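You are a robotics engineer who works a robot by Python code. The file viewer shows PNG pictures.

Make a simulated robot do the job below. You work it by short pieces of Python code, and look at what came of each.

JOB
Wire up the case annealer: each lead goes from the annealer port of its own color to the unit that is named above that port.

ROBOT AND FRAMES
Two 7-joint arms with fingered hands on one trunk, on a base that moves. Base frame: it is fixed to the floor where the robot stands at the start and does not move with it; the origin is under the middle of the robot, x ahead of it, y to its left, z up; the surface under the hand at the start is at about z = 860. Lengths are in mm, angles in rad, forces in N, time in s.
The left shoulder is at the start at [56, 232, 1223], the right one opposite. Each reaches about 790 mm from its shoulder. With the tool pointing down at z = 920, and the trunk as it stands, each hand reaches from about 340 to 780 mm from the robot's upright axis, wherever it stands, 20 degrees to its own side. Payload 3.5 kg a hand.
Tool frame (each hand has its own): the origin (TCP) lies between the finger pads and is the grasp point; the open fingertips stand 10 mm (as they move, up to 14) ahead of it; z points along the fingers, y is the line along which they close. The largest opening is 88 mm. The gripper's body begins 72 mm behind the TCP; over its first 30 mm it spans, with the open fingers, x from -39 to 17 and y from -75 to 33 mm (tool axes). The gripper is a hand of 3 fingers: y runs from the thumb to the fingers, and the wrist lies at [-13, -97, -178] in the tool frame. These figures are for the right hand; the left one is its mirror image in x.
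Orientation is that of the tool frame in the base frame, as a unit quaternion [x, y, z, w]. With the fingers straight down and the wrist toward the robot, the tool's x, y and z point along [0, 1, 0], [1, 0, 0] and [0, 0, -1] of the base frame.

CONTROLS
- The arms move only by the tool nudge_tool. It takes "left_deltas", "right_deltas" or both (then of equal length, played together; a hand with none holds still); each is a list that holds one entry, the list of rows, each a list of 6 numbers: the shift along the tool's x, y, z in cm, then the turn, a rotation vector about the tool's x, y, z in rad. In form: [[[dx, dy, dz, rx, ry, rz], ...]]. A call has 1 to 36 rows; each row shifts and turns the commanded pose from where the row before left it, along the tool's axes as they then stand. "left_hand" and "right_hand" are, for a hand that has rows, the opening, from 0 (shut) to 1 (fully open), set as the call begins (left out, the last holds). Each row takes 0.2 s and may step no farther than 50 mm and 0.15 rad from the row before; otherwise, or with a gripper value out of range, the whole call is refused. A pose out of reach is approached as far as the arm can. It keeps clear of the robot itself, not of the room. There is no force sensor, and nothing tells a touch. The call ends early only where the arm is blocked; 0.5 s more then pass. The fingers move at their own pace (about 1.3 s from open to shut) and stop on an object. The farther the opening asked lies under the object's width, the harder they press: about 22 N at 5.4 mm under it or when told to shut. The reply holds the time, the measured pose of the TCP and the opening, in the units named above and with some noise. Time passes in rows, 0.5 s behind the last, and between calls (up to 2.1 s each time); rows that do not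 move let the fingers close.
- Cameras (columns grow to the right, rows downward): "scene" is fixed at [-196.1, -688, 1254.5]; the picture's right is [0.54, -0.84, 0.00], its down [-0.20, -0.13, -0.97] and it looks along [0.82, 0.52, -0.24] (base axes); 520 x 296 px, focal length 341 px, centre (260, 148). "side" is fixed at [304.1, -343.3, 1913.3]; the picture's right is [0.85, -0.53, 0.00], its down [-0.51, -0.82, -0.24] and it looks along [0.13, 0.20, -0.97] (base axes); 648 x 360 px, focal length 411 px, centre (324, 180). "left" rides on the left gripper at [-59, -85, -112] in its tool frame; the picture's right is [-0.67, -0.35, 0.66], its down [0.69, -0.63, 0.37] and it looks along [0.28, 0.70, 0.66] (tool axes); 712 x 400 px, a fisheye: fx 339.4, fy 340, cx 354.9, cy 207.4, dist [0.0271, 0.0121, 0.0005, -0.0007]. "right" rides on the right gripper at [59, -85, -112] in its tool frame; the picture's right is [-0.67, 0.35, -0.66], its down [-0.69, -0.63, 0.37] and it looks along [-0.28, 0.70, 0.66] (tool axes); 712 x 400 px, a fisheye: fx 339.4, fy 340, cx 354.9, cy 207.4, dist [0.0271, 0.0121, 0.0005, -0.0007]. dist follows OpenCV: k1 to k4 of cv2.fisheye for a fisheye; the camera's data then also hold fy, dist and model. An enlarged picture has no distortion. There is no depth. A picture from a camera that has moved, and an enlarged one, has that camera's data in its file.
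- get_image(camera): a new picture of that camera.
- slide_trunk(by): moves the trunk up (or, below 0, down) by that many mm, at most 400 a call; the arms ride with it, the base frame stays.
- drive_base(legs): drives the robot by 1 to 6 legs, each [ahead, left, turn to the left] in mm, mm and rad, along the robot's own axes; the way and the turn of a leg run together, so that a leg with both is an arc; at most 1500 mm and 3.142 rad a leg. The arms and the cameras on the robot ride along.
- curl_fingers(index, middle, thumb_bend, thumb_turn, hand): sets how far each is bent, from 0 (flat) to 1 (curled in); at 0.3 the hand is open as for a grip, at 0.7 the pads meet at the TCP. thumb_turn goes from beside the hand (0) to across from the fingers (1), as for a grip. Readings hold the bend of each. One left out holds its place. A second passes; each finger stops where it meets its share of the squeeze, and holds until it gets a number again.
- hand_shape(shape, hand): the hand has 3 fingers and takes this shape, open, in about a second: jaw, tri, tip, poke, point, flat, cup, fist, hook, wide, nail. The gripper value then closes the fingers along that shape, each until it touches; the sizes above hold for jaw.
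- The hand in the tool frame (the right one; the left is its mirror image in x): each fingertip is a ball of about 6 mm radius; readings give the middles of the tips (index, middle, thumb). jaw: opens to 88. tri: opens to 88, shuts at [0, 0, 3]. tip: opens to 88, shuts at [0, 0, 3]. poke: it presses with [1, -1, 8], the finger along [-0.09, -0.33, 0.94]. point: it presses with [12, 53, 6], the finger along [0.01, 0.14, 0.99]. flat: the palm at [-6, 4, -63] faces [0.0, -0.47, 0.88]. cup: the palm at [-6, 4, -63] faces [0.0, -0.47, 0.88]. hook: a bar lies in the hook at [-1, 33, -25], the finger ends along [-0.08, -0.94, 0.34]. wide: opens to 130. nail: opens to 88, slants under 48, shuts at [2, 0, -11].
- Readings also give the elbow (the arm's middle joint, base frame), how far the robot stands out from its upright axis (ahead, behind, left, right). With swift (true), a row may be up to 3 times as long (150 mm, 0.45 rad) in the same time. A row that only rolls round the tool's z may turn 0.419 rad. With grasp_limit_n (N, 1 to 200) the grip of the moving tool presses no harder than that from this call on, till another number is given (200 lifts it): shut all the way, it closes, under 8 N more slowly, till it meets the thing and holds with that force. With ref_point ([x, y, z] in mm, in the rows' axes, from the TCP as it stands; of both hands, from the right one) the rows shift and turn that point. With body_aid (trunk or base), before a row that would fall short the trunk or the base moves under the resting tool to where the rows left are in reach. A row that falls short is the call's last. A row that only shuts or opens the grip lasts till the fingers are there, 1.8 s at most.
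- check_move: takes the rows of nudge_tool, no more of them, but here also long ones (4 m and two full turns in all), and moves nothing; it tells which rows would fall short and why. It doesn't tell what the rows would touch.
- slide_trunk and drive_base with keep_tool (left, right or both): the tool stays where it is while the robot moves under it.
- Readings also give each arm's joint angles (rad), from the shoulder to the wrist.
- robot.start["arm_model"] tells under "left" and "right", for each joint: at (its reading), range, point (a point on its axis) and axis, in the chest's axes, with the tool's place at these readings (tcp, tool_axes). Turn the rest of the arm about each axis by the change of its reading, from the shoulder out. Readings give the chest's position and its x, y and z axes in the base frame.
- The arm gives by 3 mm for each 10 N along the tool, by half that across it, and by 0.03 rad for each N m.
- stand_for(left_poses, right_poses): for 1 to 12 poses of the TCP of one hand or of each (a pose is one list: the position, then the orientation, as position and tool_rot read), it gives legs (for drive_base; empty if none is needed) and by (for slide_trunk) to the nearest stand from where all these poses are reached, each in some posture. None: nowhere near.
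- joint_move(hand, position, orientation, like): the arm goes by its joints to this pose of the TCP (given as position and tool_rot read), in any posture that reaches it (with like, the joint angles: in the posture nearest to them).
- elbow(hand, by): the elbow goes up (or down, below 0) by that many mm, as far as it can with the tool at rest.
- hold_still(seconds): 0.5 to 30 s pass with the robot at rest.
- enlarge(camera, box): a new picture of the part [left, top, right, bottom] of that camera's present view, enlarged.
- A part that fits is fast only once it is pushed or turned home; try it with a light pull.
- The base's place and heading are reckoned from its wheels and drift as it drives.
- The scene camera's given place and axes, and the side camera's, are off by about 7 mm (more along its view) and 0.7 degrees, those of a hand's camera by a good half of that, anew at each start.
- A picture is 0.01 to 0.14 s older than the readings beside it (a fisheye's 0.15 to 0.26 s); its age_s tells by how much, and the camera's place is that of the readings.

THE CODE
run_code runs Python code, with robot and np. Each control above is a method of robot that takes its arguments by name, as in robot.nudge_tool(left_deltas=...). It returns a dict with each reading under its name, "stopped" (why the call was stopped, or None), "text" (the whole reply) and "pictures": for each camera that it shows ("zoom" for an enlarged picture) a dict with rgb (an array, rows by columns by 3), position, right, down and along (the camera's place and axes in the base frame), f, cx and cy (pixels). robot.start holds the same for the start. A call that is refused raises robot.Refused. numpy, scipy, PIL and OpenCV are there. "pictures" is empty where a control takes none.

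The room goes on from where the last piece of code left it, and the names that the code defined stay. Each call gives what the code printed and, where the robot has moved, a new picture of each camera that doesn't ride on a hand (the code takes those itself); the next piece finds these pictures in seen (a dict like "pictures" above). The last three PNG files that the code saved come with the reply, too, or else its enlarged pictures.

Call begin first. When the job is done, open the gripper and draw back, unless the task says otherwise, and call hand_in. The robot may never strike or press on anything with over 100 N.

Request:
begin()

```text
The code runs in /workdir/runs/start0.
t: 0.0
left_position: [466.8, -30.3, 1209.5]
left_tool_rot: [0.707, 0.708, -0.001, -0.001]
left_grip_width: 87.5
left_shape: jaw
left_bend: [0.3, 0.3, 0.3, 0.97]
left_fingertips: [[-5.1, 48.9, 1.3], [9.0, 49.8, 2.8], [0.7, -49.7, 0.5]]
left_joint angles: [2.03, 0.656, -1.246, 1.702, 2.019, -1.958, 2.124]
left_elbow: [324.7, 267.4, 1354.1]
right_position: [313.2, -466.7, 1291.6]
right_tool_rot: [0.708, 0.706, -0.001, 0.0]
right_grip_width: 87.7
right_shape: jaw
right_bend: [0.3, 0.3, 0.3, 0.97]
right_fingertips: [[4.9, 48.2, 2.4], [-8.5, 50.2, 2.9], [1.0, -49.0, 0.6]]
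right_joint angles: [2.238, 0.346, 1.396, 1.929, 0.443, 2.594, 0.297]
right_elbow: [300.3, -215.6, 1401.3]
trunk travel left (down, up): [-275.0, 180.0]
robot x, y, heading: [-0.9, 0.6, 0.002]
stands out: [531.0, 230.0, 321.0, 533.0]
chest position: [-0.9, -0.1, 1199.0]
chest axes: [[0.996, 0.0001, -0.0894], [0.0, 1.0, 0.0008], [0.0894, -0.0008, 0.996]]
at 0 s; pictures: scene, side
```

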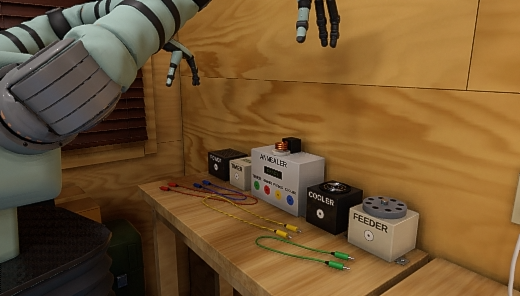

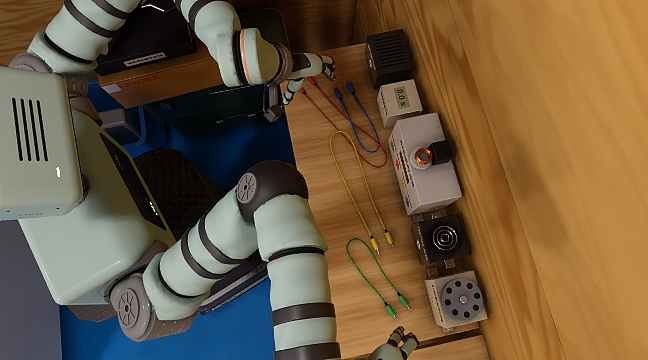

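```python
from PIL import Image
import cv2
print(robot.start.keys())
print(robot.start['arm_model'])
def save(p,name):
    Image.fromarray(np.asarray(p['rgb']).astype(np.uint8)).save(name)
r=robot.enlarge(camera='scene',box=[235,130,335,230]); print(r['text']); save(r['pictures']['zoom'],'a.png'); print({k:v for k,v in r['pictures']['zoom'].items() if k!='rgb'}, r['pictures']['zoom']['rgb'].shape)
r=robot.get_image(camera='left'); save(r['pictures']['left'],'b.png');print({k:v for k,v in r['pictures']['left'].items() if k!='rgb'})
r=robot.get_image(camera='right'); save(r['pictures']['right'],'c.png')
```

```text
dict_keys(['stopped', 'text', 't', 'left_position', 'left_tool_rot', 'left_grip_width', 'left_shape', 'left_bend', 'left_fingertips', 'left_joint angles', 'left_elbow', 'right_position', 'right_tool_rot', 'right_grip_width', 'right_shape', 'right_bend', 'right_fingertips', 'right_joint angles', 'right_elbow', 'trunk travel left (down, up)', 'robot x, y, heading', 'stands out', 'chest position', 'chest axes', 'pictures', 'arm_model'])
{'left': {'at': [2.02964, 0.65555, -1.24634, 1.70222, 2.01952, -1.95826, 2.12372], 'range': [[-1.15192, 2.96706], [-0.40143, 2.56563], [-2.56563, 2.56563], [0.03491, 2.51327], [-2.86234, 2.86234], [-2.86234, 2.86234], [-3.00197, 3.00197]], 'point': [[36.6, 174.0, 0.8], [54.4, 232.9, 28.3], [130.2, 251.9, 73.6], [311.5, 268.0, 183.7], [340.1, 179.2, 206.3], [348.4, -14.3, 222.7], [385.3, -14.3, 182.0]], 'axis': [[0.0007, -0.9556, -0.2947], [-0.4453, -0.2642, 0.8555], [-0.8392, -0.2102, -0.5016], [0.5216, -0.0496, -0.8518], [-0.0428, 0.9955, -0.0841], [-0.8822, 0.4539, -0.1255], [-0.6721, 0.0005, 0.7405]], 'slides': [False, False, False, False, False, False, False], 'tcp': [461.1, -27.1, 54.5], 'tool_axes': [[-0.0008, 1.0, -0.0013],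 [0.9958, 0.0009, 0.0911], [0.0911, -0.0013, -0.9958]]}, 'right': {'at': [2.23786, 0.3461, 1.39626, 1.92841, 0.44366, 2.59304, 0.29618], 'range': [[-1.15192, 2.96706], [-0.40143, 2.56563], [-2.56563, 2.56563], [0.03491, 2.51327], [-2.86234, 2.86234], [-2.86234, 2.86234], [-3.00197, 3.00197]], 'point': [[36.6, -172.0, 1.1], [52.1, -229.9, 32.0], [122.9, -217.3, 86.8], [283.8, -214.2, 225.9], [266.1, -301.8, 260.7], [186.5, -476.5, 291.3], [223.5, -476.7, 250.6]], 'axis': [[-0.0009, -0.9551, 0.2963], [0.6207, -0.2328, -0.7487], [0.7832, 0.1391, 0.6061], [0.6049, -0.3964, -0.6907], [-0.4093, -0.8988, 0.1574], [0.5223, -0.8292, -0.1991], [0.672, -0.0021, -0.7406]], 'slides': [False, False, False, False, False, False, False], 'tcp': [299.2, -464.3, 123.0], 'tool_axes': [[0.0011, 1.0, -0.0018], [0.9959, -0.001, 0.091], [0.091, -0.0019, -0.9959]]}}
2.96 times; it has an f, cx and cy of its own
{'position': array([-196.1, -688. , 1254.5]), 'right': array([ 0.5353, -0.8447,  0.    ]), 'down': array([-0.2017, -0.1278, -0.9711]), 'along': array([ 0.8202,  0.5198, -0.2388]), 'f': 1010.4, 'cx': 186.0, 'cy': 53.3, 'age_s': 0.026} (296, 520, 3)
{'position': array([ 381.6,  -88. , 1323.4]), 'right': array([-0.3484, -0.6705, -0.6551]), 'down': array([-0.6305,  0.6848, -0.3654]), 'along': array([ 0.6935,  0.2858, -0.6613]), 'f': 339.4, 'cx': 354.9, 'cy': 207.4, 'fy': 340.0, 'dist': array([ 0.0271,  0.0121,  0.0005, -0.0007]), 'model': 'fisheye', 'age_s': 0.159}
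at 0 s; pictures: a.png, b.png, c.png
```

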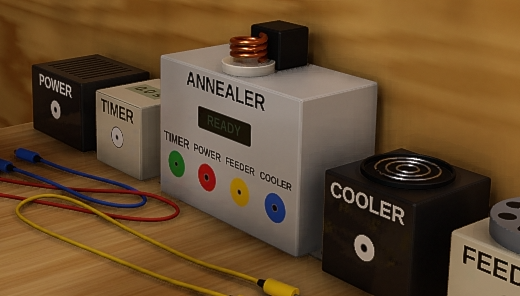

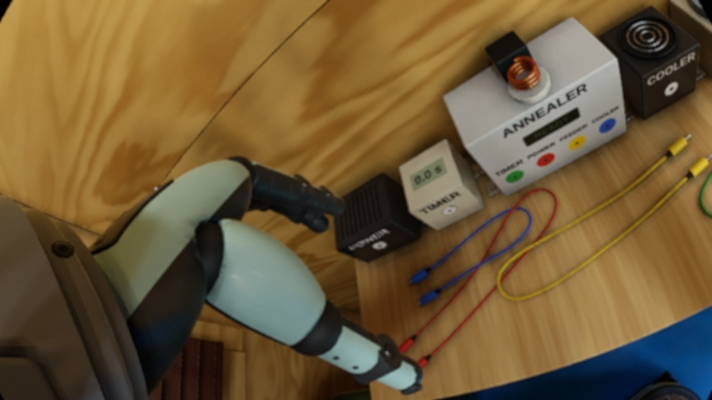

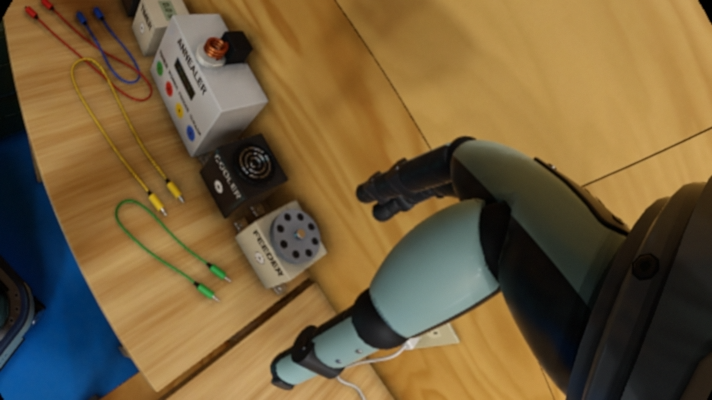

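```python
Z={}
def zoom(cam,box,name):
    r=robot.enlarge(camera=cam,box=box); p=r['pictures']['zoom']; Z[name]=p; save(p,name+'.png'); print(name,r['text'], p['rgb'].shape); return p
zoom('side',[280,40,440,190],'s1');zoom('side',[320,200,480,340],'s2');zoom('left',[380,130,660,380],'l1');
```

```text
s1 2.40 times; it has an f, cx and cy of its own (360, 648, 3)
s2 2.57 times; it has an f, cx and cy of its own (360, 648, 3)
l1 1.66 times; it has an f, cx and cy of its own (712, 712, 3)
at 0 s; pictures: s1.png, s2.png, l1.png
```

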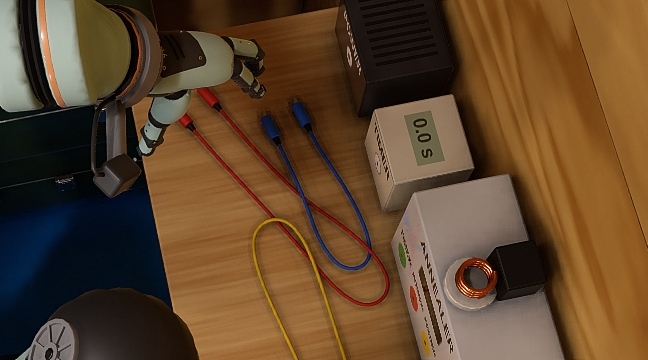

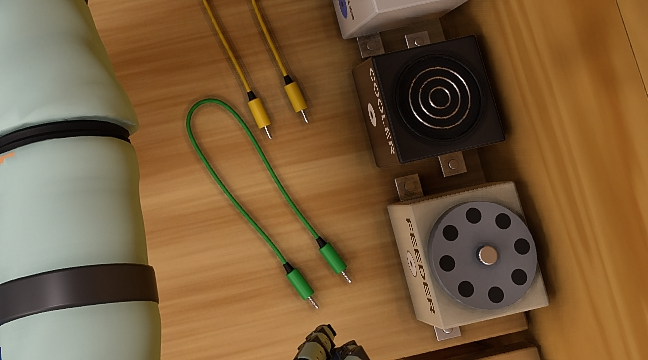

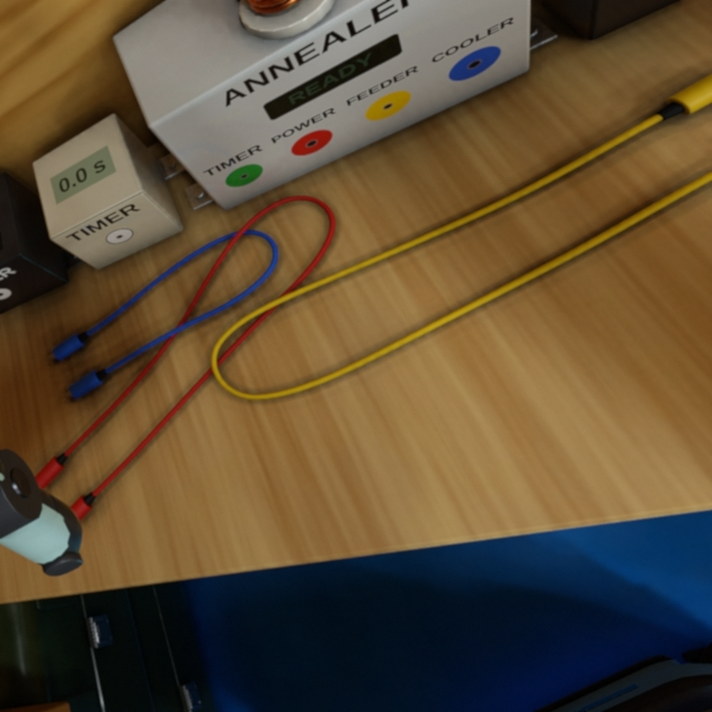

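```python
from scipy.spatial.transform import Rotation as Rot
np.set_printoptions(precision=2,suppress=True,linewidth=150)
def ray(p,u,v):
    if p.get('model')=='fisheye':
        K=np.array([[p['f'],0,p['cx']],[0,p['fy'],p['cy']],[0,0,1.]])
        x,y=cv2.fisheye.undistortPoints(np.array([[[u,v]]],float),K,np.array(p['dist'],float)).ravel()
    else:
        x=(u-p['cx'])/p['f']; y=(v-p['cy'])/p['f']
    d=x*np.array(p['right'])+y*np.array(p['down'])+np.array(p['along'])
    return np.array(p['position'],float),d/np.linalg.norm(d)
def proj(p,X):
    d=np.array(X,float)-p['position']; x,y,z=d@p['right'],d@p['down'],d@p['along']
    if p.get('model')=='fisheye':
        r=np.hypot(x,y); th=np.arctan2(r,z); k=p['dist']
        td=th*(1+k[0]*th**2+k[1]*th**4+k[2]*th**6+k[3]*th**8)
        return np.array([p['cx']+p['f']*td*x/r,p['cy']+p['fy']*td*y/r])
    return np.array([p['cx']+p['f']*x/z,p['cy']+p['f']*y/z])
def onplane(p,u,v,val,ax=2):
    o,d=ray(p,u,v); return o+d*(val-o[ax])/d[ax]
def tri(obs):
    A=np.zeros((3,3));b=np.zeros(3);R=[ray(*o) for o in obs]
    for o,d in R:
        M=np.eye(3)-np.outer(d,d);A+=M;b+=M@o
    X=np.linalg.solve(A,b)
    return X,np.array([np.linalg.norm(np.cross(X-o,d)) for o,d in R])
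L0=robot.get_image(camera='left')['pictures']['left'];R0=robot.get_image(camera='right')['pictures']['right']
SC=robot.enlarge(camera='scene',box=[235,130,335,230])['pictures']['zoom']
for n,l,r,s in [('g',(514,176),(160,69),(176,163)),('r',(545,160),(169,89),(207,177)),('y',(576,143),(179,110),(240,192)),('b',(607,125),(190,133),(275,208)),('cool',(671,88),(220,188),(364,247))]:
    print(n,tri([(L0,*l),(R0,*r),(SC,*s)]), tri([(L0,*l),(R0,*r)]))
print('timer',tri([(L0,449,211),(SC,117,137)]))
print('power',tri([(L0,379,245),(SC,55,109)]))
print('feeder',tri([(R0,261,259),(robot.start['pictures']['scene'],368,236)]))
for n,im,pts in [('yel',Z['s2'],[(253,99),(264,126),(269,138),(290,83),(301,109),(306,123)]),('grn',Z['s2'],[(291,271),(307,296),(317,309),(324,246),(341,270),(351,283)]),('blu',Z['s1'],[(275,137),(266,116),(306,123),(296,103)]),('red',Z['s1'],[(190,124),(214,103)])]:
    print(n,[onplane(im,*q,866) for q in pts])
print(tri([(Z['s2'],317,309),(R0,219,301)]),tri([(Z['s2'],269,138),(R0,166,215)]))
print('edge',[onplane(robot.start['pictures']['side'],*q,860) for q in [(290,120),(320,240),(340,340),(340,50)]])
```

```text
g (array([ 644.2 , -139.68,  892.29]), array([2.63, 6.2 , 4.14])) (array([ 634.72, -140.4 ,  906.76]), array([0.07, 0.07]))
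r (array([ 627.09, -187.24,  891.81]), array([2.69, 6.68, 4.64])) (array([ 617.92, -186.34,  906.27]), array([0.01, 0.01]))
y (array([ 610.1 , -234.82,  891.75]), array([3.07, 7.22, 4.98])) (array([ 601.09, -232.48,  906.87]), array([0.12, 0.12]))
b (array([ 592.22, -283.13,  892.33]), array([3.58, 6.96, 4.64])) (array([ 584.27, -279.82,  906.99]), array([0.91, 0.91]))
cool (array([ 554.75, -389.93,  892.51]), array([2.59, 3.56, 2.47])) (array([ 551.21, -386.95,  900.79]), array([0.43, 0.43]))
timer (array([683.77, -36.14, 887.43]), array([1.29, 1.29]))
power (array([731.6 ,  94.2 , 887.13]), array([1.39, 1.39]))
feeder (array([ 512.  , -522.11,  885.09]), array([0., 0.]))
yel [array([ 463.7 , -319.07,  866.  ]), array([ 458.33, -346.75,  866.  ]), array([ 456.05, -359.01,  866.  ]), array([ 503.52, -325.25,  866.  ]), array([ 498.43, -352.19,  866.  ]), array([ 494.95, -366.08,  866.  ])]
grn [array([ 404.68, -473.79,  866.  ]), array([ 404.87, -500.55,  866.  ]), array([ 406.31, -515.19,  866.  ]), array([ 444.23, -471.45,  866.  ]), array([ 445.54, -498.11,  866.  ]), array([ 446.88, -512.84,  866.  ])]
blu [array([601.2 ,  53.21, 866.  ]), array([606.46,  80.96, 866.  ]), array([641.02,  49.11, 866.  ]), array([644.85,  76.48, 866.  ])]
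red [array([526.51, 118.79, 866.  ]), array([563.93, 126.76, 866.  ])]
(array([ 405.33, -509.58,  879.18]), array([3.42, 3.42])) (array([ 451.83, -356.24,  888.07]), array([2.63, 2.63]))
edge [array([451.09,  69.7 , 860.  ]), array([ 349.08, -251.64,  860.  ]), array([ 264.04, -480.87,  860.  ]), array([682.15, 178.24, 860.  ])]
at 0 s; pictures: 010_zoom.png
```

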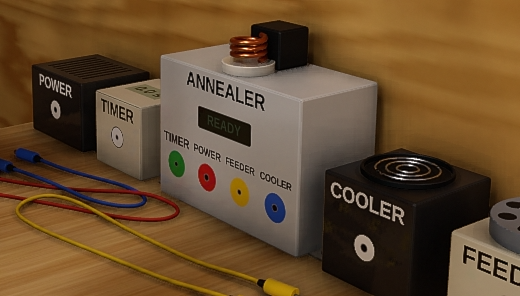

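```python
S=dict(robot.start)
def upd(r):
    global S
    for k,v in r.items():
        if k not in('pictures',): S[k]=v
    if r.get('stopped'): print('STOPPED',r['stopped'])
    return r
def grip(h,val,n=1,**kw):
    return upd(robot.nudge_tool(**{h+'_deltas':[[[0]*6]*n],h+'_hand':val},**kw))
for sh in ['tri','tip','nail','jaw']:
    r=upd(robot.hand_shape(shape=sh,hand='right')); print(sh,r['right_fingertips'],r['right_bend'],r['right_grip_width'])
    for g in [0.4,0.25,0.15,0.0]:
        r=grip('right',g); print('  ',g,r['right_fingertips'],r['right_bend'],r['right_grip_width'])
print(r['text']); print(r['pictures'].keys())
zoom('scene',[250,0,370,68],'a');save(robot.get_image(camera='right')['pictures']['right'],'b.png'); zoom('left',[380,150,580,330],'c');
```

```text
tri [[6.8, 48.4, 1.2], [-6.7, 49.8, 3.3], [1.0, -49.0, 0.6]] [0.31, 0.3, 0.3, 0.97] 86.3
   0.4 [[6.7, 22.8, 3.2], [-6.2, 22.4, 2.9], [0.1, -23.7, 2.4]] [0.54, 0.54, 0.53, 1.0] 35.4
   0.25 [[7.1, 16.6, 3.9], [-6.9, 16.5, 2.5], [0.1, -14.9, 1.7]] [0.59, 0.61, 0.61, 1.0] 19.9
   0.15 [[6.7, 8.9, 2.8], [-6.6, 9.3, 2.0], [0.9, -7.3, 0.5]] [0.68, 0.67, 0.65, 1.0] 12.4
   0.0 [[8.4, 1.0, 3.3], [-8.1, 1.1, 2.1], [-0.1, 0.5, 1.1]] [0.7, 0.72, 0.7, 1.0] 0.4
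tip [[1.2, 46.6, 3.1], [-8.1, -4.2, -38.2], [0.0, -45.0, 2.6]] [0.33, 0.92, 0.34, 0.98] 77.2
   0.4 [[0.0, 23.2, 3.9], [-6.2, -4.4, -39.9], [0.1, -25.1, 3.5]] [0.54, 0.93, 0.54, 1.0] 35.0
   0.25 [[0.4, 11.1, 2.7], [-6.2, -4.4, -39.9], [0.4, -14.0, 2.0]] [0.66, 0.94, 0.6, 1.0] 20.0
   0.15 [[0.8, 11.7, 4.5], [-7.2, -3.7, -39.1], [-0.4, -12.6, 3.2]] [0.64, 0.93, 0.66, 1.0] 10.0
   0.0 [[0.6, 3.3, 3.7], [-7.4, -3.9, -40.5], [0.3, -4.4, 3.3]] [0.7, 0.93, 0.7, 1.0] 0.2
nail [[-0.1, 47.4, 3.3], [-7.4, -3.3, -38.5], [0.2, -43.7, 3.1]] [0.33, 0.93, 0.32, 0.98] 79.3
   0.4 [[0.9, 22.8, -9.9], [-7.1, -3.1, -39.6], [0.9, -23.6, -10.7]] [0.63, 0.93, 0.43, 1.0] 33.7
   0.25 [[1.8, 17.8, -10.3], [-7.1, -3.1, -39.6], [1.3, -17.3, -11.3]] [0.71, 0.93, 0.5, 1.0] 21.1
   0.15 [[2.9, 11.8, -11.6], [-7.1, -3.1, -39.6], [2.3, -13.2, -12.1]] [0.73, 0.93, 0.5, 1.0] 13.1
   0.0 [[3.2, 2.9, -11.2], [-6.7, -2.6, -41.2], [2.1, -4.3, -11.5]] [0.76, 0.94, 0.55, 1.0] 0.2
jaw [[2.6, 45.9, 3.3], [-10.0, 41.9, 3.8], [0.6, -46.6, 2.5]] [0.33, 0.37, 0.32, 0.98] 80.0
   0.4 [[4.8, 23.2, 2.9], [-8.9, 22.9, 3.7], [0.2, -24.4, 2.8]] [0.54, 0.55, 0.56, 1.0] 33.6
   0.25 [[5.7, 15.8, 3.3], [-8.6, 17.1, 3.0], [0.2, -15.4, 2.5]] [0.61, 0.6, 0.61, 1.0] 21.7
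   0.15 [[4.8, 11.7, 2.7], [-9.5, 11.7, 3.1], [-0.6, -11.1, 1.5]] [0.65, 0.64, 0.65, 1.0] 12.6
   0.0 [[4.6, 2.8, 2.7], [-9.4, 0.5, 2.9], [0.0, -2.6, 1.8]] [0.7, 0.71, 0.7, 1.0] 0.0
t: 24.4
left_position: [467.1, -30.3, 1209.4]
left_tool_rot: [0.707, 0.708, 0.0, -0.001]
left_grip_width: 87.5
left_shape: jaw
left_bend: [0.3, 0.3, 0.3, 0.97]
left_fingertips: [[-5.1, 48.9, 1.3], [9.0, 49.8, 2.8], [0.7, -49.7, 0.5]]
left_joint angles: [2.03, 0.654, -1.246, 1.7, 2.019, -1.958, 2.122]
left_elbow: [325.1, 270.6, 1352.1]
right_position: [310.9, -466.0, 1293.3]
right_tool_rot: [0.708, 0.706, -0.001, 0.0]
right_grip_width: 0.0
right_shape: jaw
right_bend: [0.7, 0.71, 0.7, 1.0]
right_fingertips: [[4.6, 2.8, 2.7], [-9.4, 0.5, 2.9], [0.0, -2.6, 1.8]]
right_joint angles: [2.244, 0.346, 1.395, 1.929, 0.436, 2.592, 0.297]
right_elbow: [300.1, -212.5, 1403.9]
right joints allow a turn about the tool's z of: [2.967, -4.538]
trunk travel left (down, up): [-275.0, 180.0]
robot x, y, heading: [-0.9, 0.6, 0.002]
stands out: [531.0, 230.0, 321.0, 532.0]
chest position: [-0.9, -0.1, 1199.0]
chest axes: [[0.996, 0.0001, -0.0894], [0.0, 1.0, 0.0008], [0.0894, -0.0008, 0.996]]
dict_keys([])
a 4.33 times; it has an f, cx and cy of its own (296, 520, 3)
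c 2.87 times; it has an f, cx and cy of its own (712, 712, 3)
at 24 s; pictures: scene, side, a.png, b.png, c.png
```

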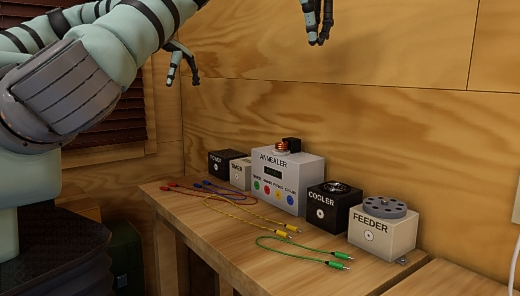

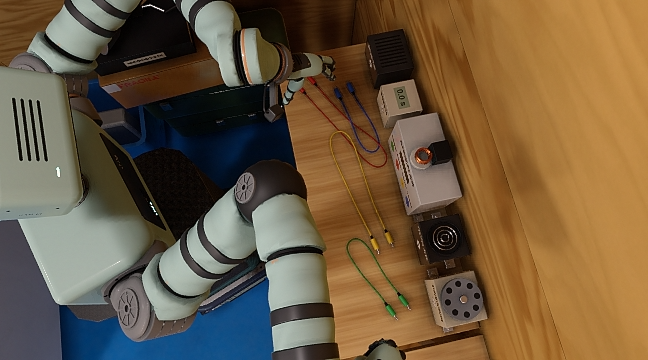

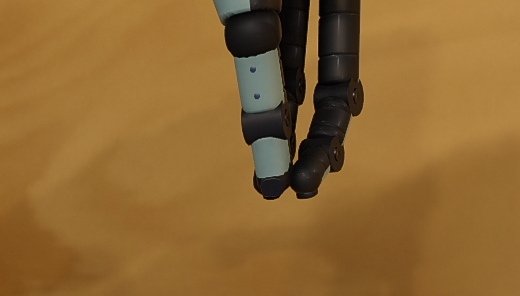

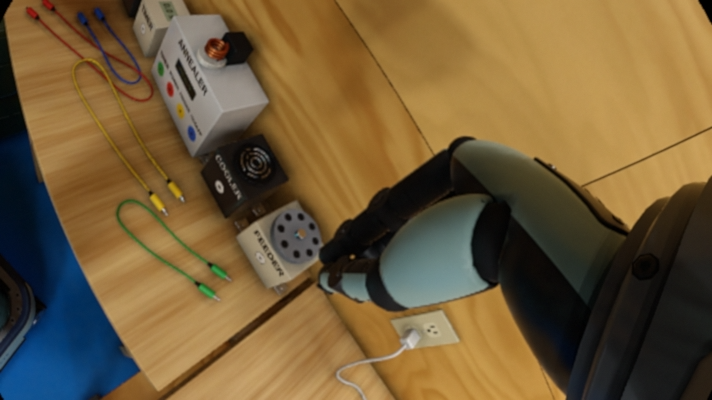

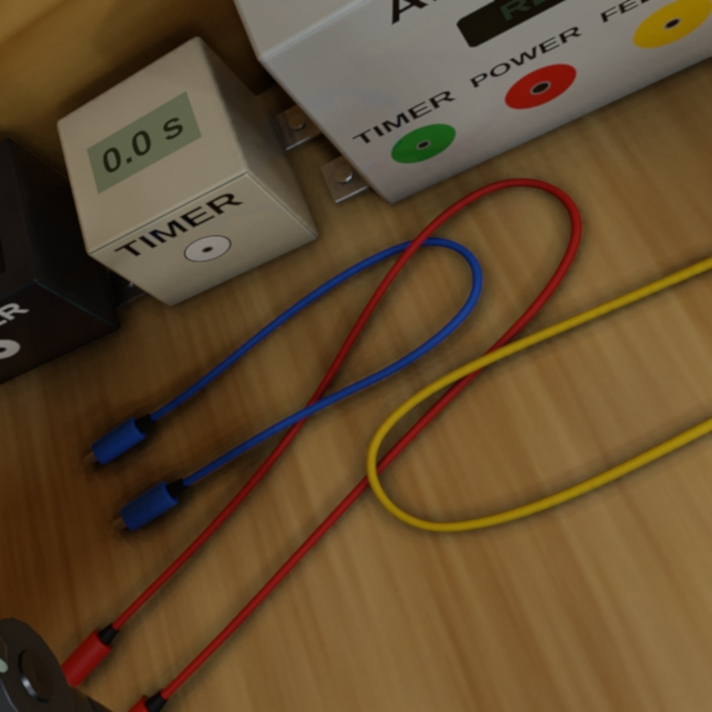

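```python
from scipy.optimize import least_squares
AM=robot.start['arm_model']
def chest(s=None):
    s=s or S
    return np.array(s['chest position']),np.array(s['chest axes']).T
def fk(h,q,ch=None):
    m=AM[h]; R=np.eye(3);t=np.zeros(3);pts=[]
    for i in range(7):
        p=np.array(m['point'][i]);a=np.array(m['axis'][i]);a=a/np.linalg.norm(a)
        pts.append(R@p+t)
        Ri=Rot.from_rotvec(a*(q[i]-m['at'][i])).as_matrix()
        t=R@(p-Ri@p)+t;R=R@Ri
    c,C=ch or chest()
    return c+C@(R@np.array(m['tcp'])+t), C@R@np.array(m['tool_axes']).T, np.array([c+C@p for p in pts])
def pose(h): return np.array(S[h+'_position'],float),Rot.from_quat(S[h+'_tool_rot']).as_matrix()
for h in('left','right'):
    p,R,pts=fk(h,S[h+'_joint angles']);print(p,pose(h)[0],pts[3],S[h+'_elbow'], (pose(h)[1].T@(pts[4:]-p).T).T)
def ik(h,p,R,q0=None,ch=None,reg=2.0):
    m=AM[h];lo,hi=np.array(m['range']).T
    q0=np.clip(np.array(S[h+'_joint angles']) if q0 is None else q0,lo+.06,hi-.06)
    def f(q):
        a,B,_=fk(h,q,ch)
        return np.r_[a-p,300*Rot.from_matrix(B@R.T).as_rotvec(),reg*(q-q0)]
    s=least_squares(f,q0,bounds=(lo+.05,hi-.05),max_nfev=60)
    return s.x,np.linalg.norm(s.fun[:6])
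ANG=np.radians(-19.5)
U=np.array([np.cos(ANG),np.sin(ANG),0]);W=np.array([-np.sin(ANG),np.cos(ANG),0]);ZZ=np.array([0,0,1.])
def B(u,w,z): return u*U+w*W+z*ZZ
def toB(p): return np.array([p@U,p@W,p[2]])
def Rgrip(h,d,tilt,roll=0):
    # d: pin direction (unit, base). right: pin along -x ; left: pin along +x. tilt: fingers lean toward the pin
    d=np.array(d,float);d/=np.linalg.norm(d)
    dn=-ZZ-(-ZZ@d)*d;dn/=np.linalg.norm(dn)
    dn=Rot.from_rotvec(d*roll).apply(dn)
    z=np.cos(tilt)*dn+np.sin(tilt)*d
    x=np.cos(tilt)*d-np.sin(tilt)*dn
    if h=='right':x=-x
    return np.column_stack([x,np.cross(z,x),z])
for h,ws in(('right',[194,84,-14,-176,-315]),('left',[330,194,35,-64,-176])):
    for w in ws:
        R=Rgrip(h,U,np.radians(28));p=B(632,w,902)
        q,e=ik(h,p,R);print(h,w,q,round(e,1),toB(fk(h,q)[2][3]),toB(fk(h,q)[2][5]))
        print('   ',robot.stand_for(**{h+'_poses':[list(p)+list(Rot.from_matrix(R).as_quat())]})['text'])
sc=robot.start['pictures']['scene']
print(toB(onplane(sc,184,176,860)))
```

```text
[ 463.43  -27.71 1212.28] [ 467.1  -30.3 1209.4] [ 325.83  267.31 1354.35] [325.1, 270.6, 1352.1] [[ 206.61 -106.99 -161.57]
 [  13.12  -97.48 -177.43]
 [  13.02  -64.3  -133.65]]
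[ 306.46 -463.69 1295.44] [ 310.9 -466.  1293.3] [ 300.83 -213.96 1400.03] [300.1, -212.5, 1403.9] [[ 161.85  -20.96 -140.92]
 [ -13.19  -97.17 -177.65]
 [ -13.13  -63.96 -133.8 ]]
right 194 [ 1.83 -0.35  2.44  0.99  1.98  0.92  0.68] 0.1 [ 305.53   45.46 1188.5 ] [ 559.75   97.03 1064.99]
    legs: []
by: -200.0
right 84 [ 1.82 -0.35  2.35  1.36  2.05  1.3   0.29] 0.1 [ 307.     44.48 1189.  ] [ 559.72  -12.95 1064.98]
    legs: []
by: -100.0
right -14 [ 1.6  -0.34  2.02  1.54  2.06  1.73  0.1 ] 0.1 [ 318.42   25.42 1140.85] [ 559.67 -110.92 1064.99]
    legs: []
by: 0.0
right -176 [ 1.5  -0.    2.05  1.56  1.79  2.11 -0.35] 0.0 [ 385.54  -55.69 1136.18] [ 559.64 -272.87 1065.01]
    legs: []
by: 0.0
right -315 [ 1.42  0.39  2.12  1.32  1.56  2.23 -0.57] 0.0 [ 424.84 -170.54 1143.48] [ 559.63 -411.83 1065.02]
    legs: []
by: -100.0
left 330 [ 1.39  0.3  -1.05  0.2   2.49 -1.31 -1.84] 35.1 [ 254.93  329.14 1138.88] [ 521.6   411.82 1070.86]
    legs: [[75.0, 0.0, 0.0]]
by: -200.0
left 194 [ 1.43  0.1  -1.02  0.2   2.32 -1.17 -1.71] 13.3 [ 266.77  266.48 1137.  ] [ 544.6   288.32 1066.93]
    legs: [[150.0, 0.0, 0.0]]
by: 0.0
left 35 [ 1.5  -0.16 -1.11  0.2   2.2  -0.94 -1.54] 20.5 [ 263.03  187.03 1137.92] [ 536.54  134.22 1067.34]
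    legs: [[75.0, -75.0, 0.0]]
by: -100.0
left -64 [ 1.55 -0.3  -1.28  0.2   2.22 -0.78 -1.42] 43.4 [ 250.97  141.24 1139.51] [ 512.76   45.82 1069.25]
    legs: [[75.0, -75.0, 0.0]]
by: -200.0
left -176 [ 1.63 -0.35 -1.56  0.38  2.26 -0.55 -1.19] 87.5 [ 246.28  124.47 1146.89] [ 477.19  -30.09 1073.64]
    legs: [[150.0, -150.0, 0.0]]
by: -100.0
[555.76 383.42 860.  ]
at 24 s; pictures: scene, side
```

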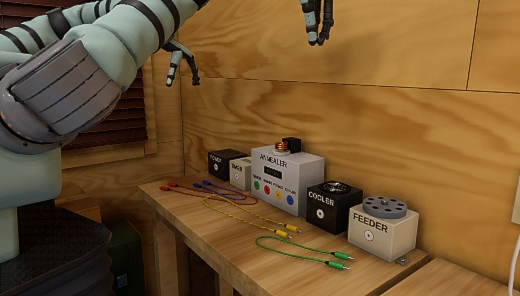

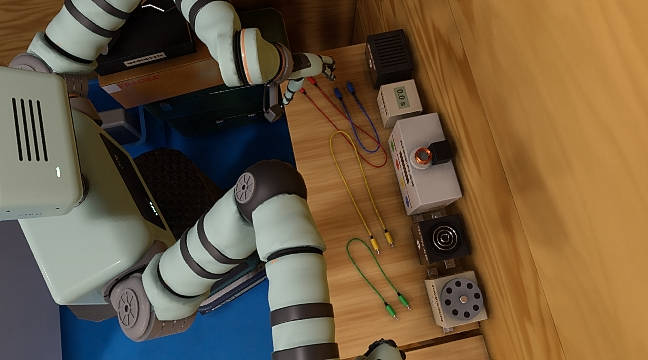

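```python
sd=robot.start['pictures']['side']
zoom('side',[40,20,340,320],'a')
zoom('scene',[0,100,260,296],'b')
for q,z in [((200,130),250),((290,112),250),((150,140),250),((175,150),300),((250,200),300),((268,262),300),((200,310),300)]:
    print(q,z,onplane(sd,*q,z))
print(proj(sd,[0,0,300]),proj(sd,[230,0,300]),proj(sd,[230,230,300]),proj(sd,[0,230,300]),proj(sd,[230,-230,300]))
```

```text
a 1.20 times; it has an f, cx and cy of its own (360, 648, 3)
b 1.51 times; it has an f, cx and cy of its own (296, 520, 3)
(200, 130) 250 [184.11 473.62 250.  ]
(290, 112) 250 [555.21 340.83 250.  ]
(150, 140) 250 [-18.52 546.12 250.  ]
(175, 150) 300 [ 59.44 425.8  300.  ]
(250, 200) 300 [218.89  79.97 300.  ]
(268, 262) 300 [ 158.34 -168.81  300.  ]
(200, 310) 300 [-146.86 -187.35  300.  ]
[211.04 246.3 ] [262.37 215.36] [234.3  167.82] [183.94 197.04] [292.1  265.71]
at 24 s; pictures: a.png, b.png
```

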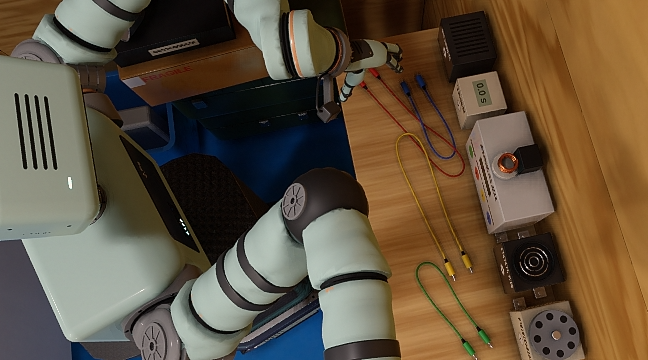

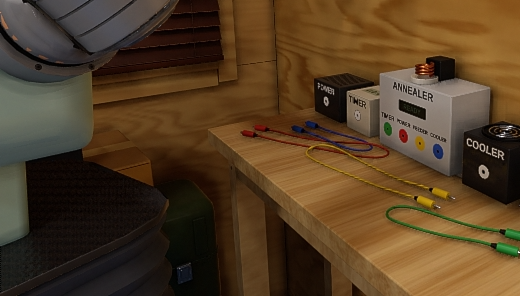

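```python
r=upd(robot.drive_base(legs=[[0,0,-0.34]]));print(r['text'])
def rows_to(p0,R0,p1,R1,step=30,astep=0.1,nmin=1):
    rv=Rot.from_matrix(R0.T@R1).as_rotvec()
    n=max(nmin,int(np.ceil(np.linalg.norm(p1-p0)/step)),int(np.ceil(np.linalg.norm(rv)/astep)))
    rows=[];R=R0.copy()
    for i in range(n):
        rows.append([float(x) for x in np.r_[R.T@(p1-p0)/n/10,rv/n]])
        R=R@Rot.from_rotvec(rv/n).as_matrix()
    return rows
def rows_for(h,wps,step=30,astep=0.1):
    p0,R0=pose(h);rows=[]
    for p,R in wps:
        R=R0 if R is None else R
        rows+=rows_to(p0,R0,np.array(p,float),R,step,astep);p0,R0=np.array(p,float),R
    return rows
def chk(h,wps):
    return robot.check_move(**{h+'_deltas':[rows_for(h,wps,100,0.3)]})['text']
def go(h,p,R=None,step=30,astep=0.1,quiet=False,**kw):
    R=pose(h)[1] if R is None else R
    rows=rows_for(h,[(p,R)],step,astep)
    while rows:
        r=upd(robot.nudge_tool(**{h+'_deltas':[rows[:36]]},**kw));rows=rows[36:]
        if r['stopped']: break
    a,A=pose(h)
    if not quiet: print(h,'at',toB(a),'err',toB(a-p),'rot err deg',np.degrees(Rot.from_matrix(A@R.T).as_rotvec()),'w',S[h+'_grip_width'],'q',np.array(S[h+'_joint angles']))
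    return r
def img(cam,name=None):
    r=robot.get_image(camera=cam);p=r['pictures'][cam]
    if name: save(p,name+'.png');Z[name]=p
    return p
for h in('left','right'):print(h,toB(pose(h)[0]));img(h,h)
for h,ws in(('right',[194,84,-14,-176,-315]),('left',[330,194,35,-64,-176])):
    for w in ws:
        R=Rgrip(h,U,np.radians(20));p=B(632,w,902)
        q,e=ik(h,p,R);print(h,w,q,round(e,1),toB(fk(h,q)[2][3]),toB(fk(h,q)[2][5]))
        print('   ',robot.stand_for(**{h+'_poses':[list(p)+list(Rot.from_matrix(R).as_quat())]})['text'].replace('\n',' '))
```

```text
t: 26.1
left_position: [429.7, -188.3, 1208.1]
left_tool_rot: [0.82, 0.572, 0.0, -0.001]
left_grip_width: 87.5
left_shape: jaw
left_bend: [0.3, 0.3, 0.3, 0.97]
left_fingertips: [[-5.1, 48.9, 1.3], [9.0, 49.8, 2.8], [0.7, -49.7, 0.5]]
left_joint angles: [2.03, 0.654, -1.246, 1.7, 2.019, -1.958, 2.122]
left_elbow: [398.8, 138.0, 1356.7]
right_position: [130.9, -544.1, 1293.5]
right_tool_rot: [0.821, 0.571, -0.001, -0.001]
right_grip_width: 0.0
right_shape: jaw
right_bend: [0.73, 0.75, 0.73, 1.0]
right_fingertips: [[4.5, -2.7, 0.2], [-9.0, -5.9, -0.5], [-2.2, 9.3, -2.4]]
right_joint angles: [2.244, 0.346, 1.395, 1.929, 0.436, 2.592, 0.297]
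right_elbow: [208.0, -306.4, 1401.7]
trunk travel left (down, up): [-275.0, 180.0]
robot x, y, heading: [1.5, -4.6, -0.356]
stands out: [532.0, 264.0, 321.0, 531.0]
chest position: [-0.7, -0.4, 1199.7]
chest axes: [[0.9347, -0.3439, -0.0897], [0.3453, 0.9385, 0.0002], [0.0841, -0.0312, 0.996]]
left [ 467.91  -34.06 1208.1 ]
right [ 305.02 -469.2  1293.5 ]
right 194 [ 1.65 -0.35  2.41  0.19  1.43  0.83  1.35] 44.7 [ 303.32  -77.75 1144.39] [ 538.83   72.44 1077.12]
    legs: [[150.0, 150.0, 0.0]] by: 0.0
right 84 [ 1.62 -0.23  2.26  0.26  1.61  1.05  1.09] 0.8 [ 322.65 -112.23 1146.78] [ 582.24  -13.27 1073.54]
    legs: [[150.0, 0.0, 0.0]] by: 0.0
right -14 [ 1.68 -0.33  2.11  0.82  1.86  1.41  0.57] 0.1 [ 310.68  -83.11 1160.63] [ 583.02 -110.96 1073.46]
    legs: [] by: -200.0
right -176 [ 1.61 -0.11  2.08  0.95  1.75  1.74  0.18] 0.1 [ 338.73 -147.67 1158.28] [ 583.   -272.91 1073.47]
    legs: [] by: -200.0
right -315 [1.5  0.27 2.16 0.65 1.58 1.81 0.08] 0.1 [ 349.92 -265.31 1155.84] [ 582.92 -411.85 1073.49]
    legs: [[75.0, 0.0, 0.0]] by: -100.0
left 330 [ 1.02  0.75 -0.49  0.65  2.1  -1.56 -1.41] 0.2 [ 300.3   383.9  1101.67] [ 583.02  426.85 1073.45]
    legs: [[75.0, 0.0, 0.0]] by: -100.0
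left 194 [ 1.    0.65 -0.61  0.98  1.91 -1.34 -1.11] 0.1 [ 303.78  358.15 1079.11] [ 583.09  290.88 1073.45]
    legs: [] by: -200.0
left 35 [ 1.18  0.43 -0.88  0.92  1.78 -1.1  -0.92] 0.1 [ 335.98  277.12 1094.54] [ 583.05  131.9  1073.45]
    legs: [] by: -200.0
left -64 [ 1.34  0.16 -0.99  0.6   1.81 -0.99 -0.95] 0.2 [ 342.95  184.8  1117.53] [ 582.91   32.97 1073.46]
    legs: [[75.0, 0.0, 0.0]] by: -100.0
left -176 [ 1.53 -0.15 -1.26  0.2   2.12 -0.82 -1.09] 31.8 [ 312.2    82.57 1143.09] [ 551.08  -62.44 1076.1 ]
    legs: [[150.0, -75.0, 0.0]] by: 0.0
at 26 s; pictures: scene, side, left.png, right.png
```

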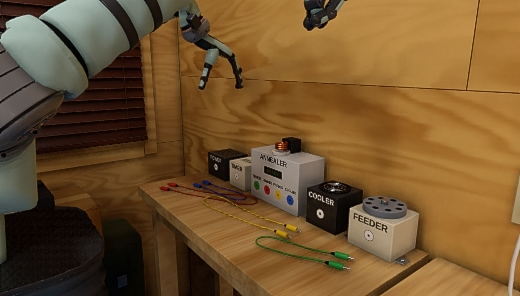

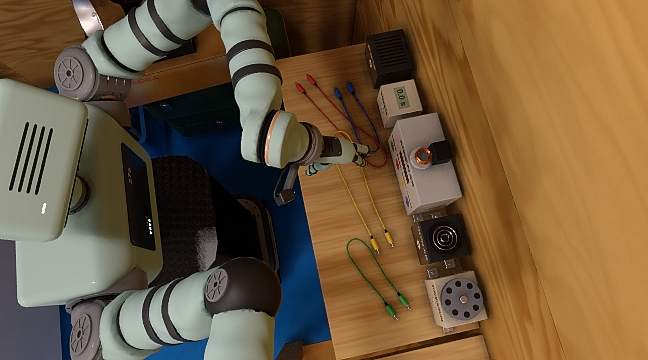

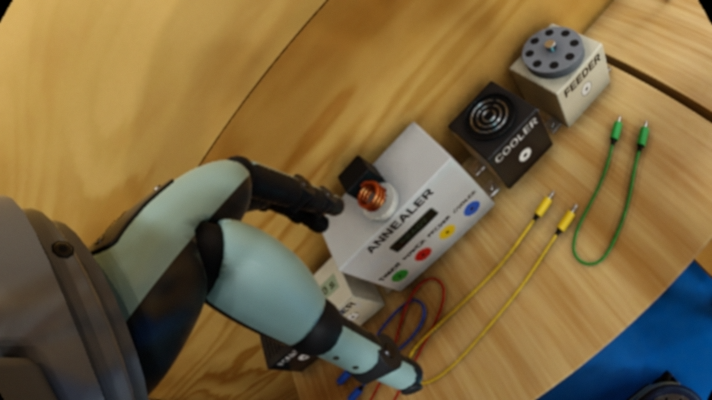

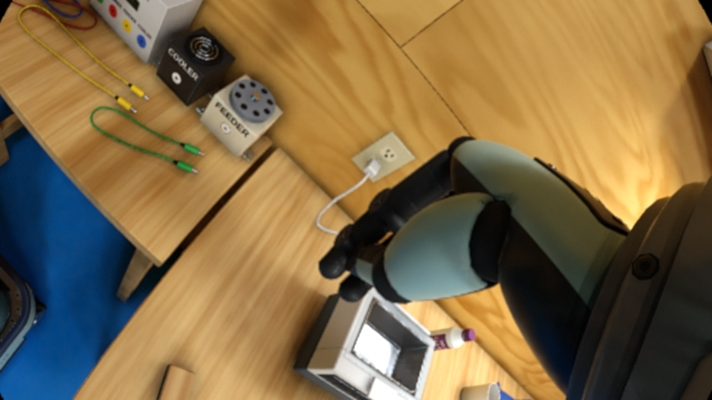

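```python
grip('right',0.6);print(S['right_fingertips'])
sd=img('side');sc=img('scene')
zoom('side',[130,130,370,360],'a');zoom('scene',[0,170,220,296],'b')
for z in(100,200,300): print(z,toB(onplane(sd,278,230,z)))
for z in(600,700,800,850): print(z,toB(onplane(sd,217,230,z)),toB(onplane(sc,90,235,z)))
print([toB(onplane(sd,*q,865)) for q in [(279,62),(305,210),(332,358)]])
```

```text
[[5.2, -1.1, -3.9], [-9.1, 1.7, -6.5], [-1.3, 7.3, -5.8]]
a 1.57 times; it has an f, cx and cy of its own (360, 648, 3)
b 2.35 times; it has an f, cx and cy of its own (296, 520, 3)
100 [249.74  35.06 100.  ]
200 [258.1   20.88 200.  ]
300 [266.45   6.69 300.  ]
600 [101.     5.88 600.  ] [274.15 663.51 600.  ]
700 [123.87 -11.48 700.  ] [239.11 453.04 700.  ]
800 [146.73 -28.84 800.  ] [204.07 242.57 800.  ]
850 [158.16 -37.52 850.  ] [186.55 137.34 850.  ]
[array([405.67, 392.76, 865.  ]), array([391.46, -37.62, 865.  ]), array([ 381.85, -399.57,  865.  ])]
at 32 s; pictures: scene, side, a.png, b.png
```

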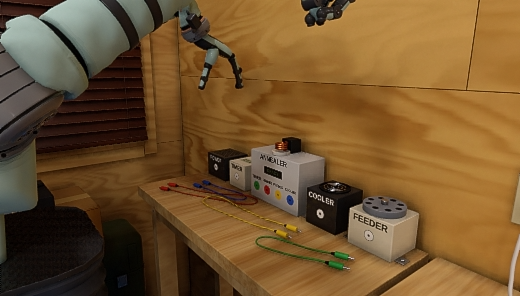

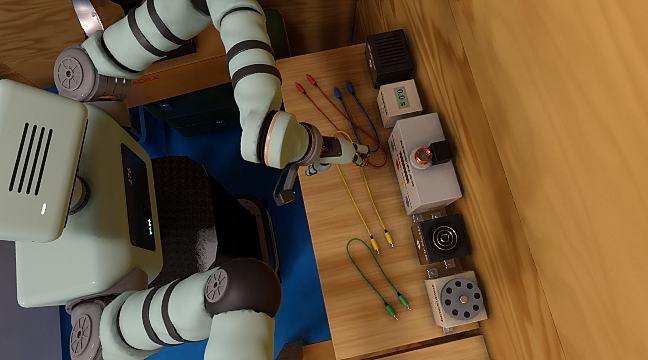

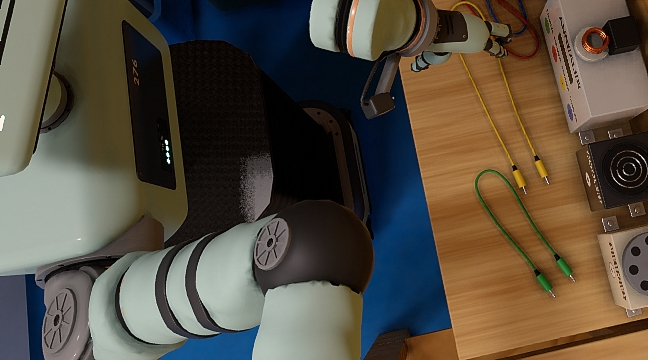

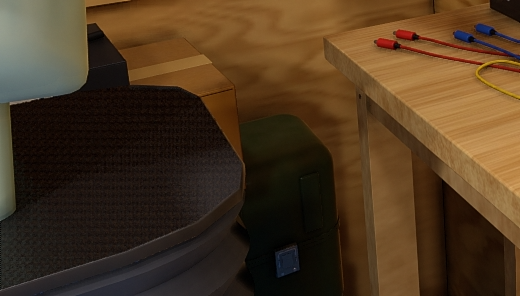

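```python
r=upd(robot.hold_still(seconds=1));print(r['right_fingertips'],r['right_bend'],r['right_grip_width'])
zoom('right',[290,180,450,340],'a');zoom('scene',[280,0,380,56],'b')
```

```text
[[4.6, 0.0, -4.2], [-9.1, 1.7, -6.5], [-1.3, 7.3, -5.8]] [0.75, 0.75, 0.8, 1.0] 15.7
a 4.16 times; it has an f, cx and cy of its own (712, 712, 3)
b 5.20 times; it has an f, cx and cy of its own (296, 520, 3)
at 36 s; pictures: scene, side, a.png, b.png
```

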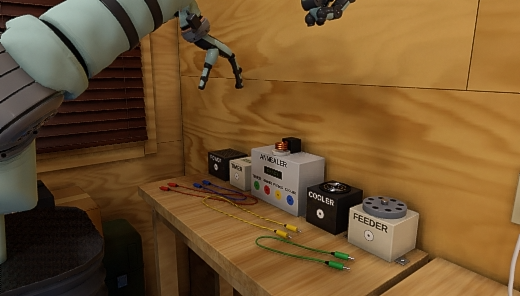

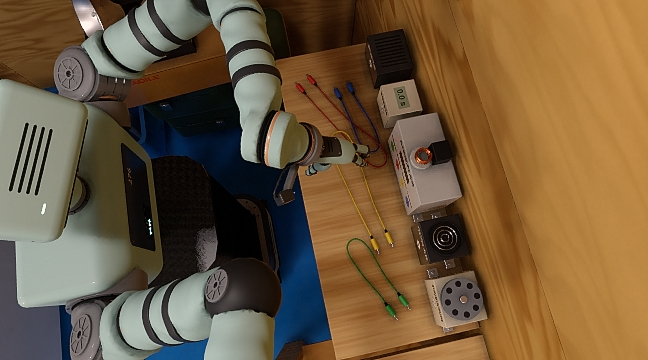

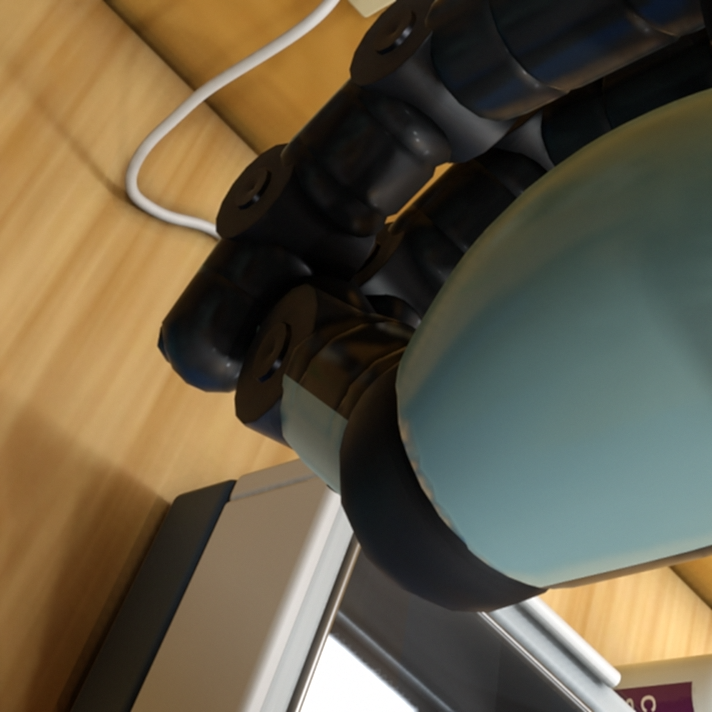

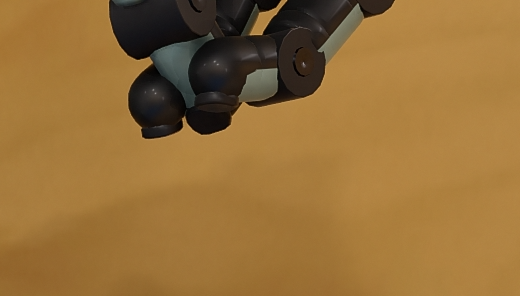

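```python
r=upd(robot.curl_fingers(index=0.3,middle=0.3,thumb_bend=0.3,hand='right'));print(r['right_fingertips'],r['right_bend'],r['right_grip_width'])
r=upd(robot.hold_still(seconds=1));print(r['right_fingertips'],r['right_bend'],r['right_grip_width'])
```

```text
[[4.5, 0.4, -3.9], [-8.3, 3.0, -7.4], [-1.0, 8.0, -4.7]] [0.74, 0.75, 0.78, 1.0] 0.1
[[4.5, 0.4, -3.9], [-8.3, 3.0, -7.4], [-1.0, 8.0, -4.7]] [0.74, 0.75, 0.79, 1.0] 0.1
at 40 s; pictures: scene, side
```

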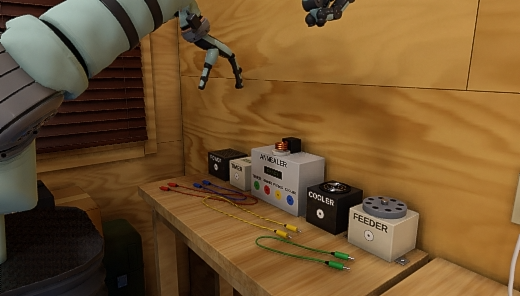

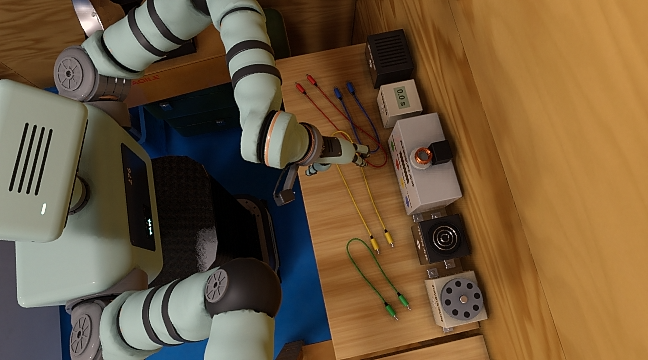

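```python
def fs(h='right'): print(S[h+'_shape'],S[h+'_fingertips'],S[h+'_bend'],S[h+'_grip_width'])
upd(robot.curl_fingers(middle=0.95,hand='right'));fs()
upd(robot.hand_shape(shape='tip',hand='right'));fs()
upd(robot.hold_still(seconds=1));fs()
```

```text
fingers [[4.1, -0.8, -3.5], [-7.8, -3.4, -10.1], [-1.6, 7.1, -4.3]] [0.75, 0.78, 0.78, 1.0] 0.1
tip [[1.1, 44.8, 2.8], [-8.4, -2.8, -38.5], [-0.2, -45.9, 2.1]] [0.33, 0.92, 0.33, 1.0] 79.6
tip [[0.3, 45.1, 2.4], [-8.4, -2.8, -38.5], [-0.3, -50.5, 1.3]] [0.33, 0.93, 0.35, 0.98] 78.4
at 43 s; pictures: scene, side
```

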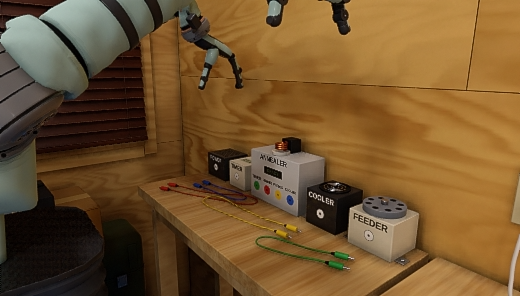

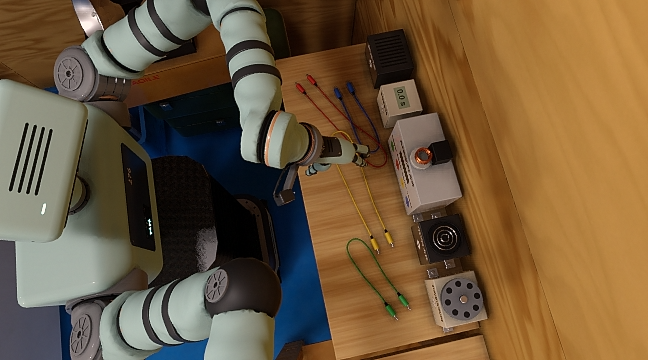

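```python
upd(robot.hand_shape(shape='jaw',hand='right'));fs()
r=upd(robot.drive_base(legs=[[100,0,0]]));print(S['robot x, y, heading'],S['chest position'])
r=upd(robot.slide_trunk(by=-60));print(r['text'])
for h,ws in(('right',[194,84,-14,-176,-315]),('left',[330,194,35,-64,-176])):
    for w in ws:
        R=Rgrip(h,U,np.radians(20));p=B(632,w,902)
        q,e=ik(h,p,R);print(h,w,q,round(e,1),toB(fk(h,q)[2][3]),toB(fk(h,q)[2][5]))
        print('   ',robot.stand_for(**{h+'_poses':[list(p)+list(Rot.from_matrix(R).as_quat())]})['text'].replace('\n',' '))
```

```text
jaw [[4.7, 48.5, 1.9], [-9.3, 44.4, 4.3], [-0.3, -50.5, 1.3]] [0.32, 0.34, 0.35, 0.98] 78.1
[93.6, -35.9, -0.352] [94.6, -36.2, 1199.4]
t: 49.1
left_position: [521.3, -221.2, 1151.2]
left_tool_rot: [0.82, 0.573, 0.001, 0.002]
left_grip_width: 87.5
left_shape: jaw
left_bend: [0.3, 0.3, 0.3, 0.97]
left_fingertips: [[-5.1, 48.9, 1.3], [9.0, 49.8, 2.8], [0.7, -49.7, 0.5]]
left_joint angles: [2.34, 0.73, -1.525, 1.77, 2.079, -1.679, 2.066]
left_elbow: [475.3, 110.1, 1346.6]
right_position: [223.6, -577.9, 1234.6]
right_tool_rot: [0.82, 0.572, 0.0, -0.001]
right_grip_width: 80.0
right_shape: jaw
right_bend: [0.31, 0.3, 0.35, 0.97]
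right_fingertips: [[4.7, 48.5, 1.9], [-8.9, 50.0, 3.4], [-0.3, -50.5, 1.3]]
right_joint angles: [2.368, 0.379, 1.368, 1.948, 0.393, 2.553, 0.278]
right_elbow: [310.0, -345.2, 1352.6]
trunk travel left (down, up): [-215.0, 240.0]
robot x, y, heading: [93.3, -35.8, -0.352]
stands out: [530.0, 262.0, 319.0, 531.0]
chest position: [109.6, -41.0, 1137.3]
chest axes: [[0.9276, -0.3401, -0.1545], [0.3443, 0.9389, 0.0007], [0.1449, -0.0539, 0.988]]
right 194 [ 1.82 -0.35  2.52  0.08  1.12  1.06  1.57] 49.8 [ 418.2   -64.   1104.17] [ 637.25  119.86 1076.68]
    legs: [[75.0, 75.0, 0.0]] by: 0.0
right 84 [ 2.04 -0.35  2.52  0.82  1.49  1.41  0.77] 84.4 [ 410.84  -47.34 1159.54] [ 684.51  -18.05 1077.14]
    legs: [[0.0, 75.0, 0.0]] by: 0.0
right -14 [ 2.14 -0.35  2.52  1.38  1.53  1.71  0.18] 60.2 [ 402.89  -39.71 1185.42] [ 646.14 -146.42 1075.94]
    legs: [] by: 0.0
right -176 [ 1.99 -0.35  2.25  1.75  1.45  2.13 -0.35] 0.0 [ 415.7   -53.61 1153.81] [ 583.07 -272.9  1073.48]
    legs: [] by: 0.0
right -315 [ 1.8  -0.01  2.1   1.59  1.19  2.4  -0.67] 0.0 [ 465.59 -157.79 1138.44] [ 583.05 -411.83 1073.5 ]
    legs: [] by: 0.0
left 330 [ 0.77  1.3  -0.6   1.56  2.3  -1.26 -1.12] 0.1 [ 305.98  502.09 1081.84] [ 583.21  426.89 1073.43]
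    legs: [] by: 0.0
left 194 [ 1.01  1.17 -0.87  1.76  1.98 -1.05 -0.75] 0.1 [ 358.05  469.24 1082.37] [ 583.17  290.85 1073.44]
    legs: [] by: 0.0
left 35 [ 1.41  0.89 -1.3   1.73  1.67 -0.83 -0.32] 0.1 [ 441.57  378.53 1114.69] [ 583.11  131.86 1073.43]
    legs: [] by: 0.0
left -64 [ 1.56  0.62 -1.41  1.56  1.58 -0.79 -0.13] 0.1 [ 473.92  293.55 1125.53] [ 583.09   32.88 1073.43]
    legs: [] by: 0.0
left -176 [ 1.66  0.27 -1.43  1.21  1.62 -0.8  -0.12] 0.1 [ 475.84  182.96 1122.63] [ 583.07  -79.08 1073.42]
    legs: [] by: -100.0
at 51 s; pictures: scene, side
```

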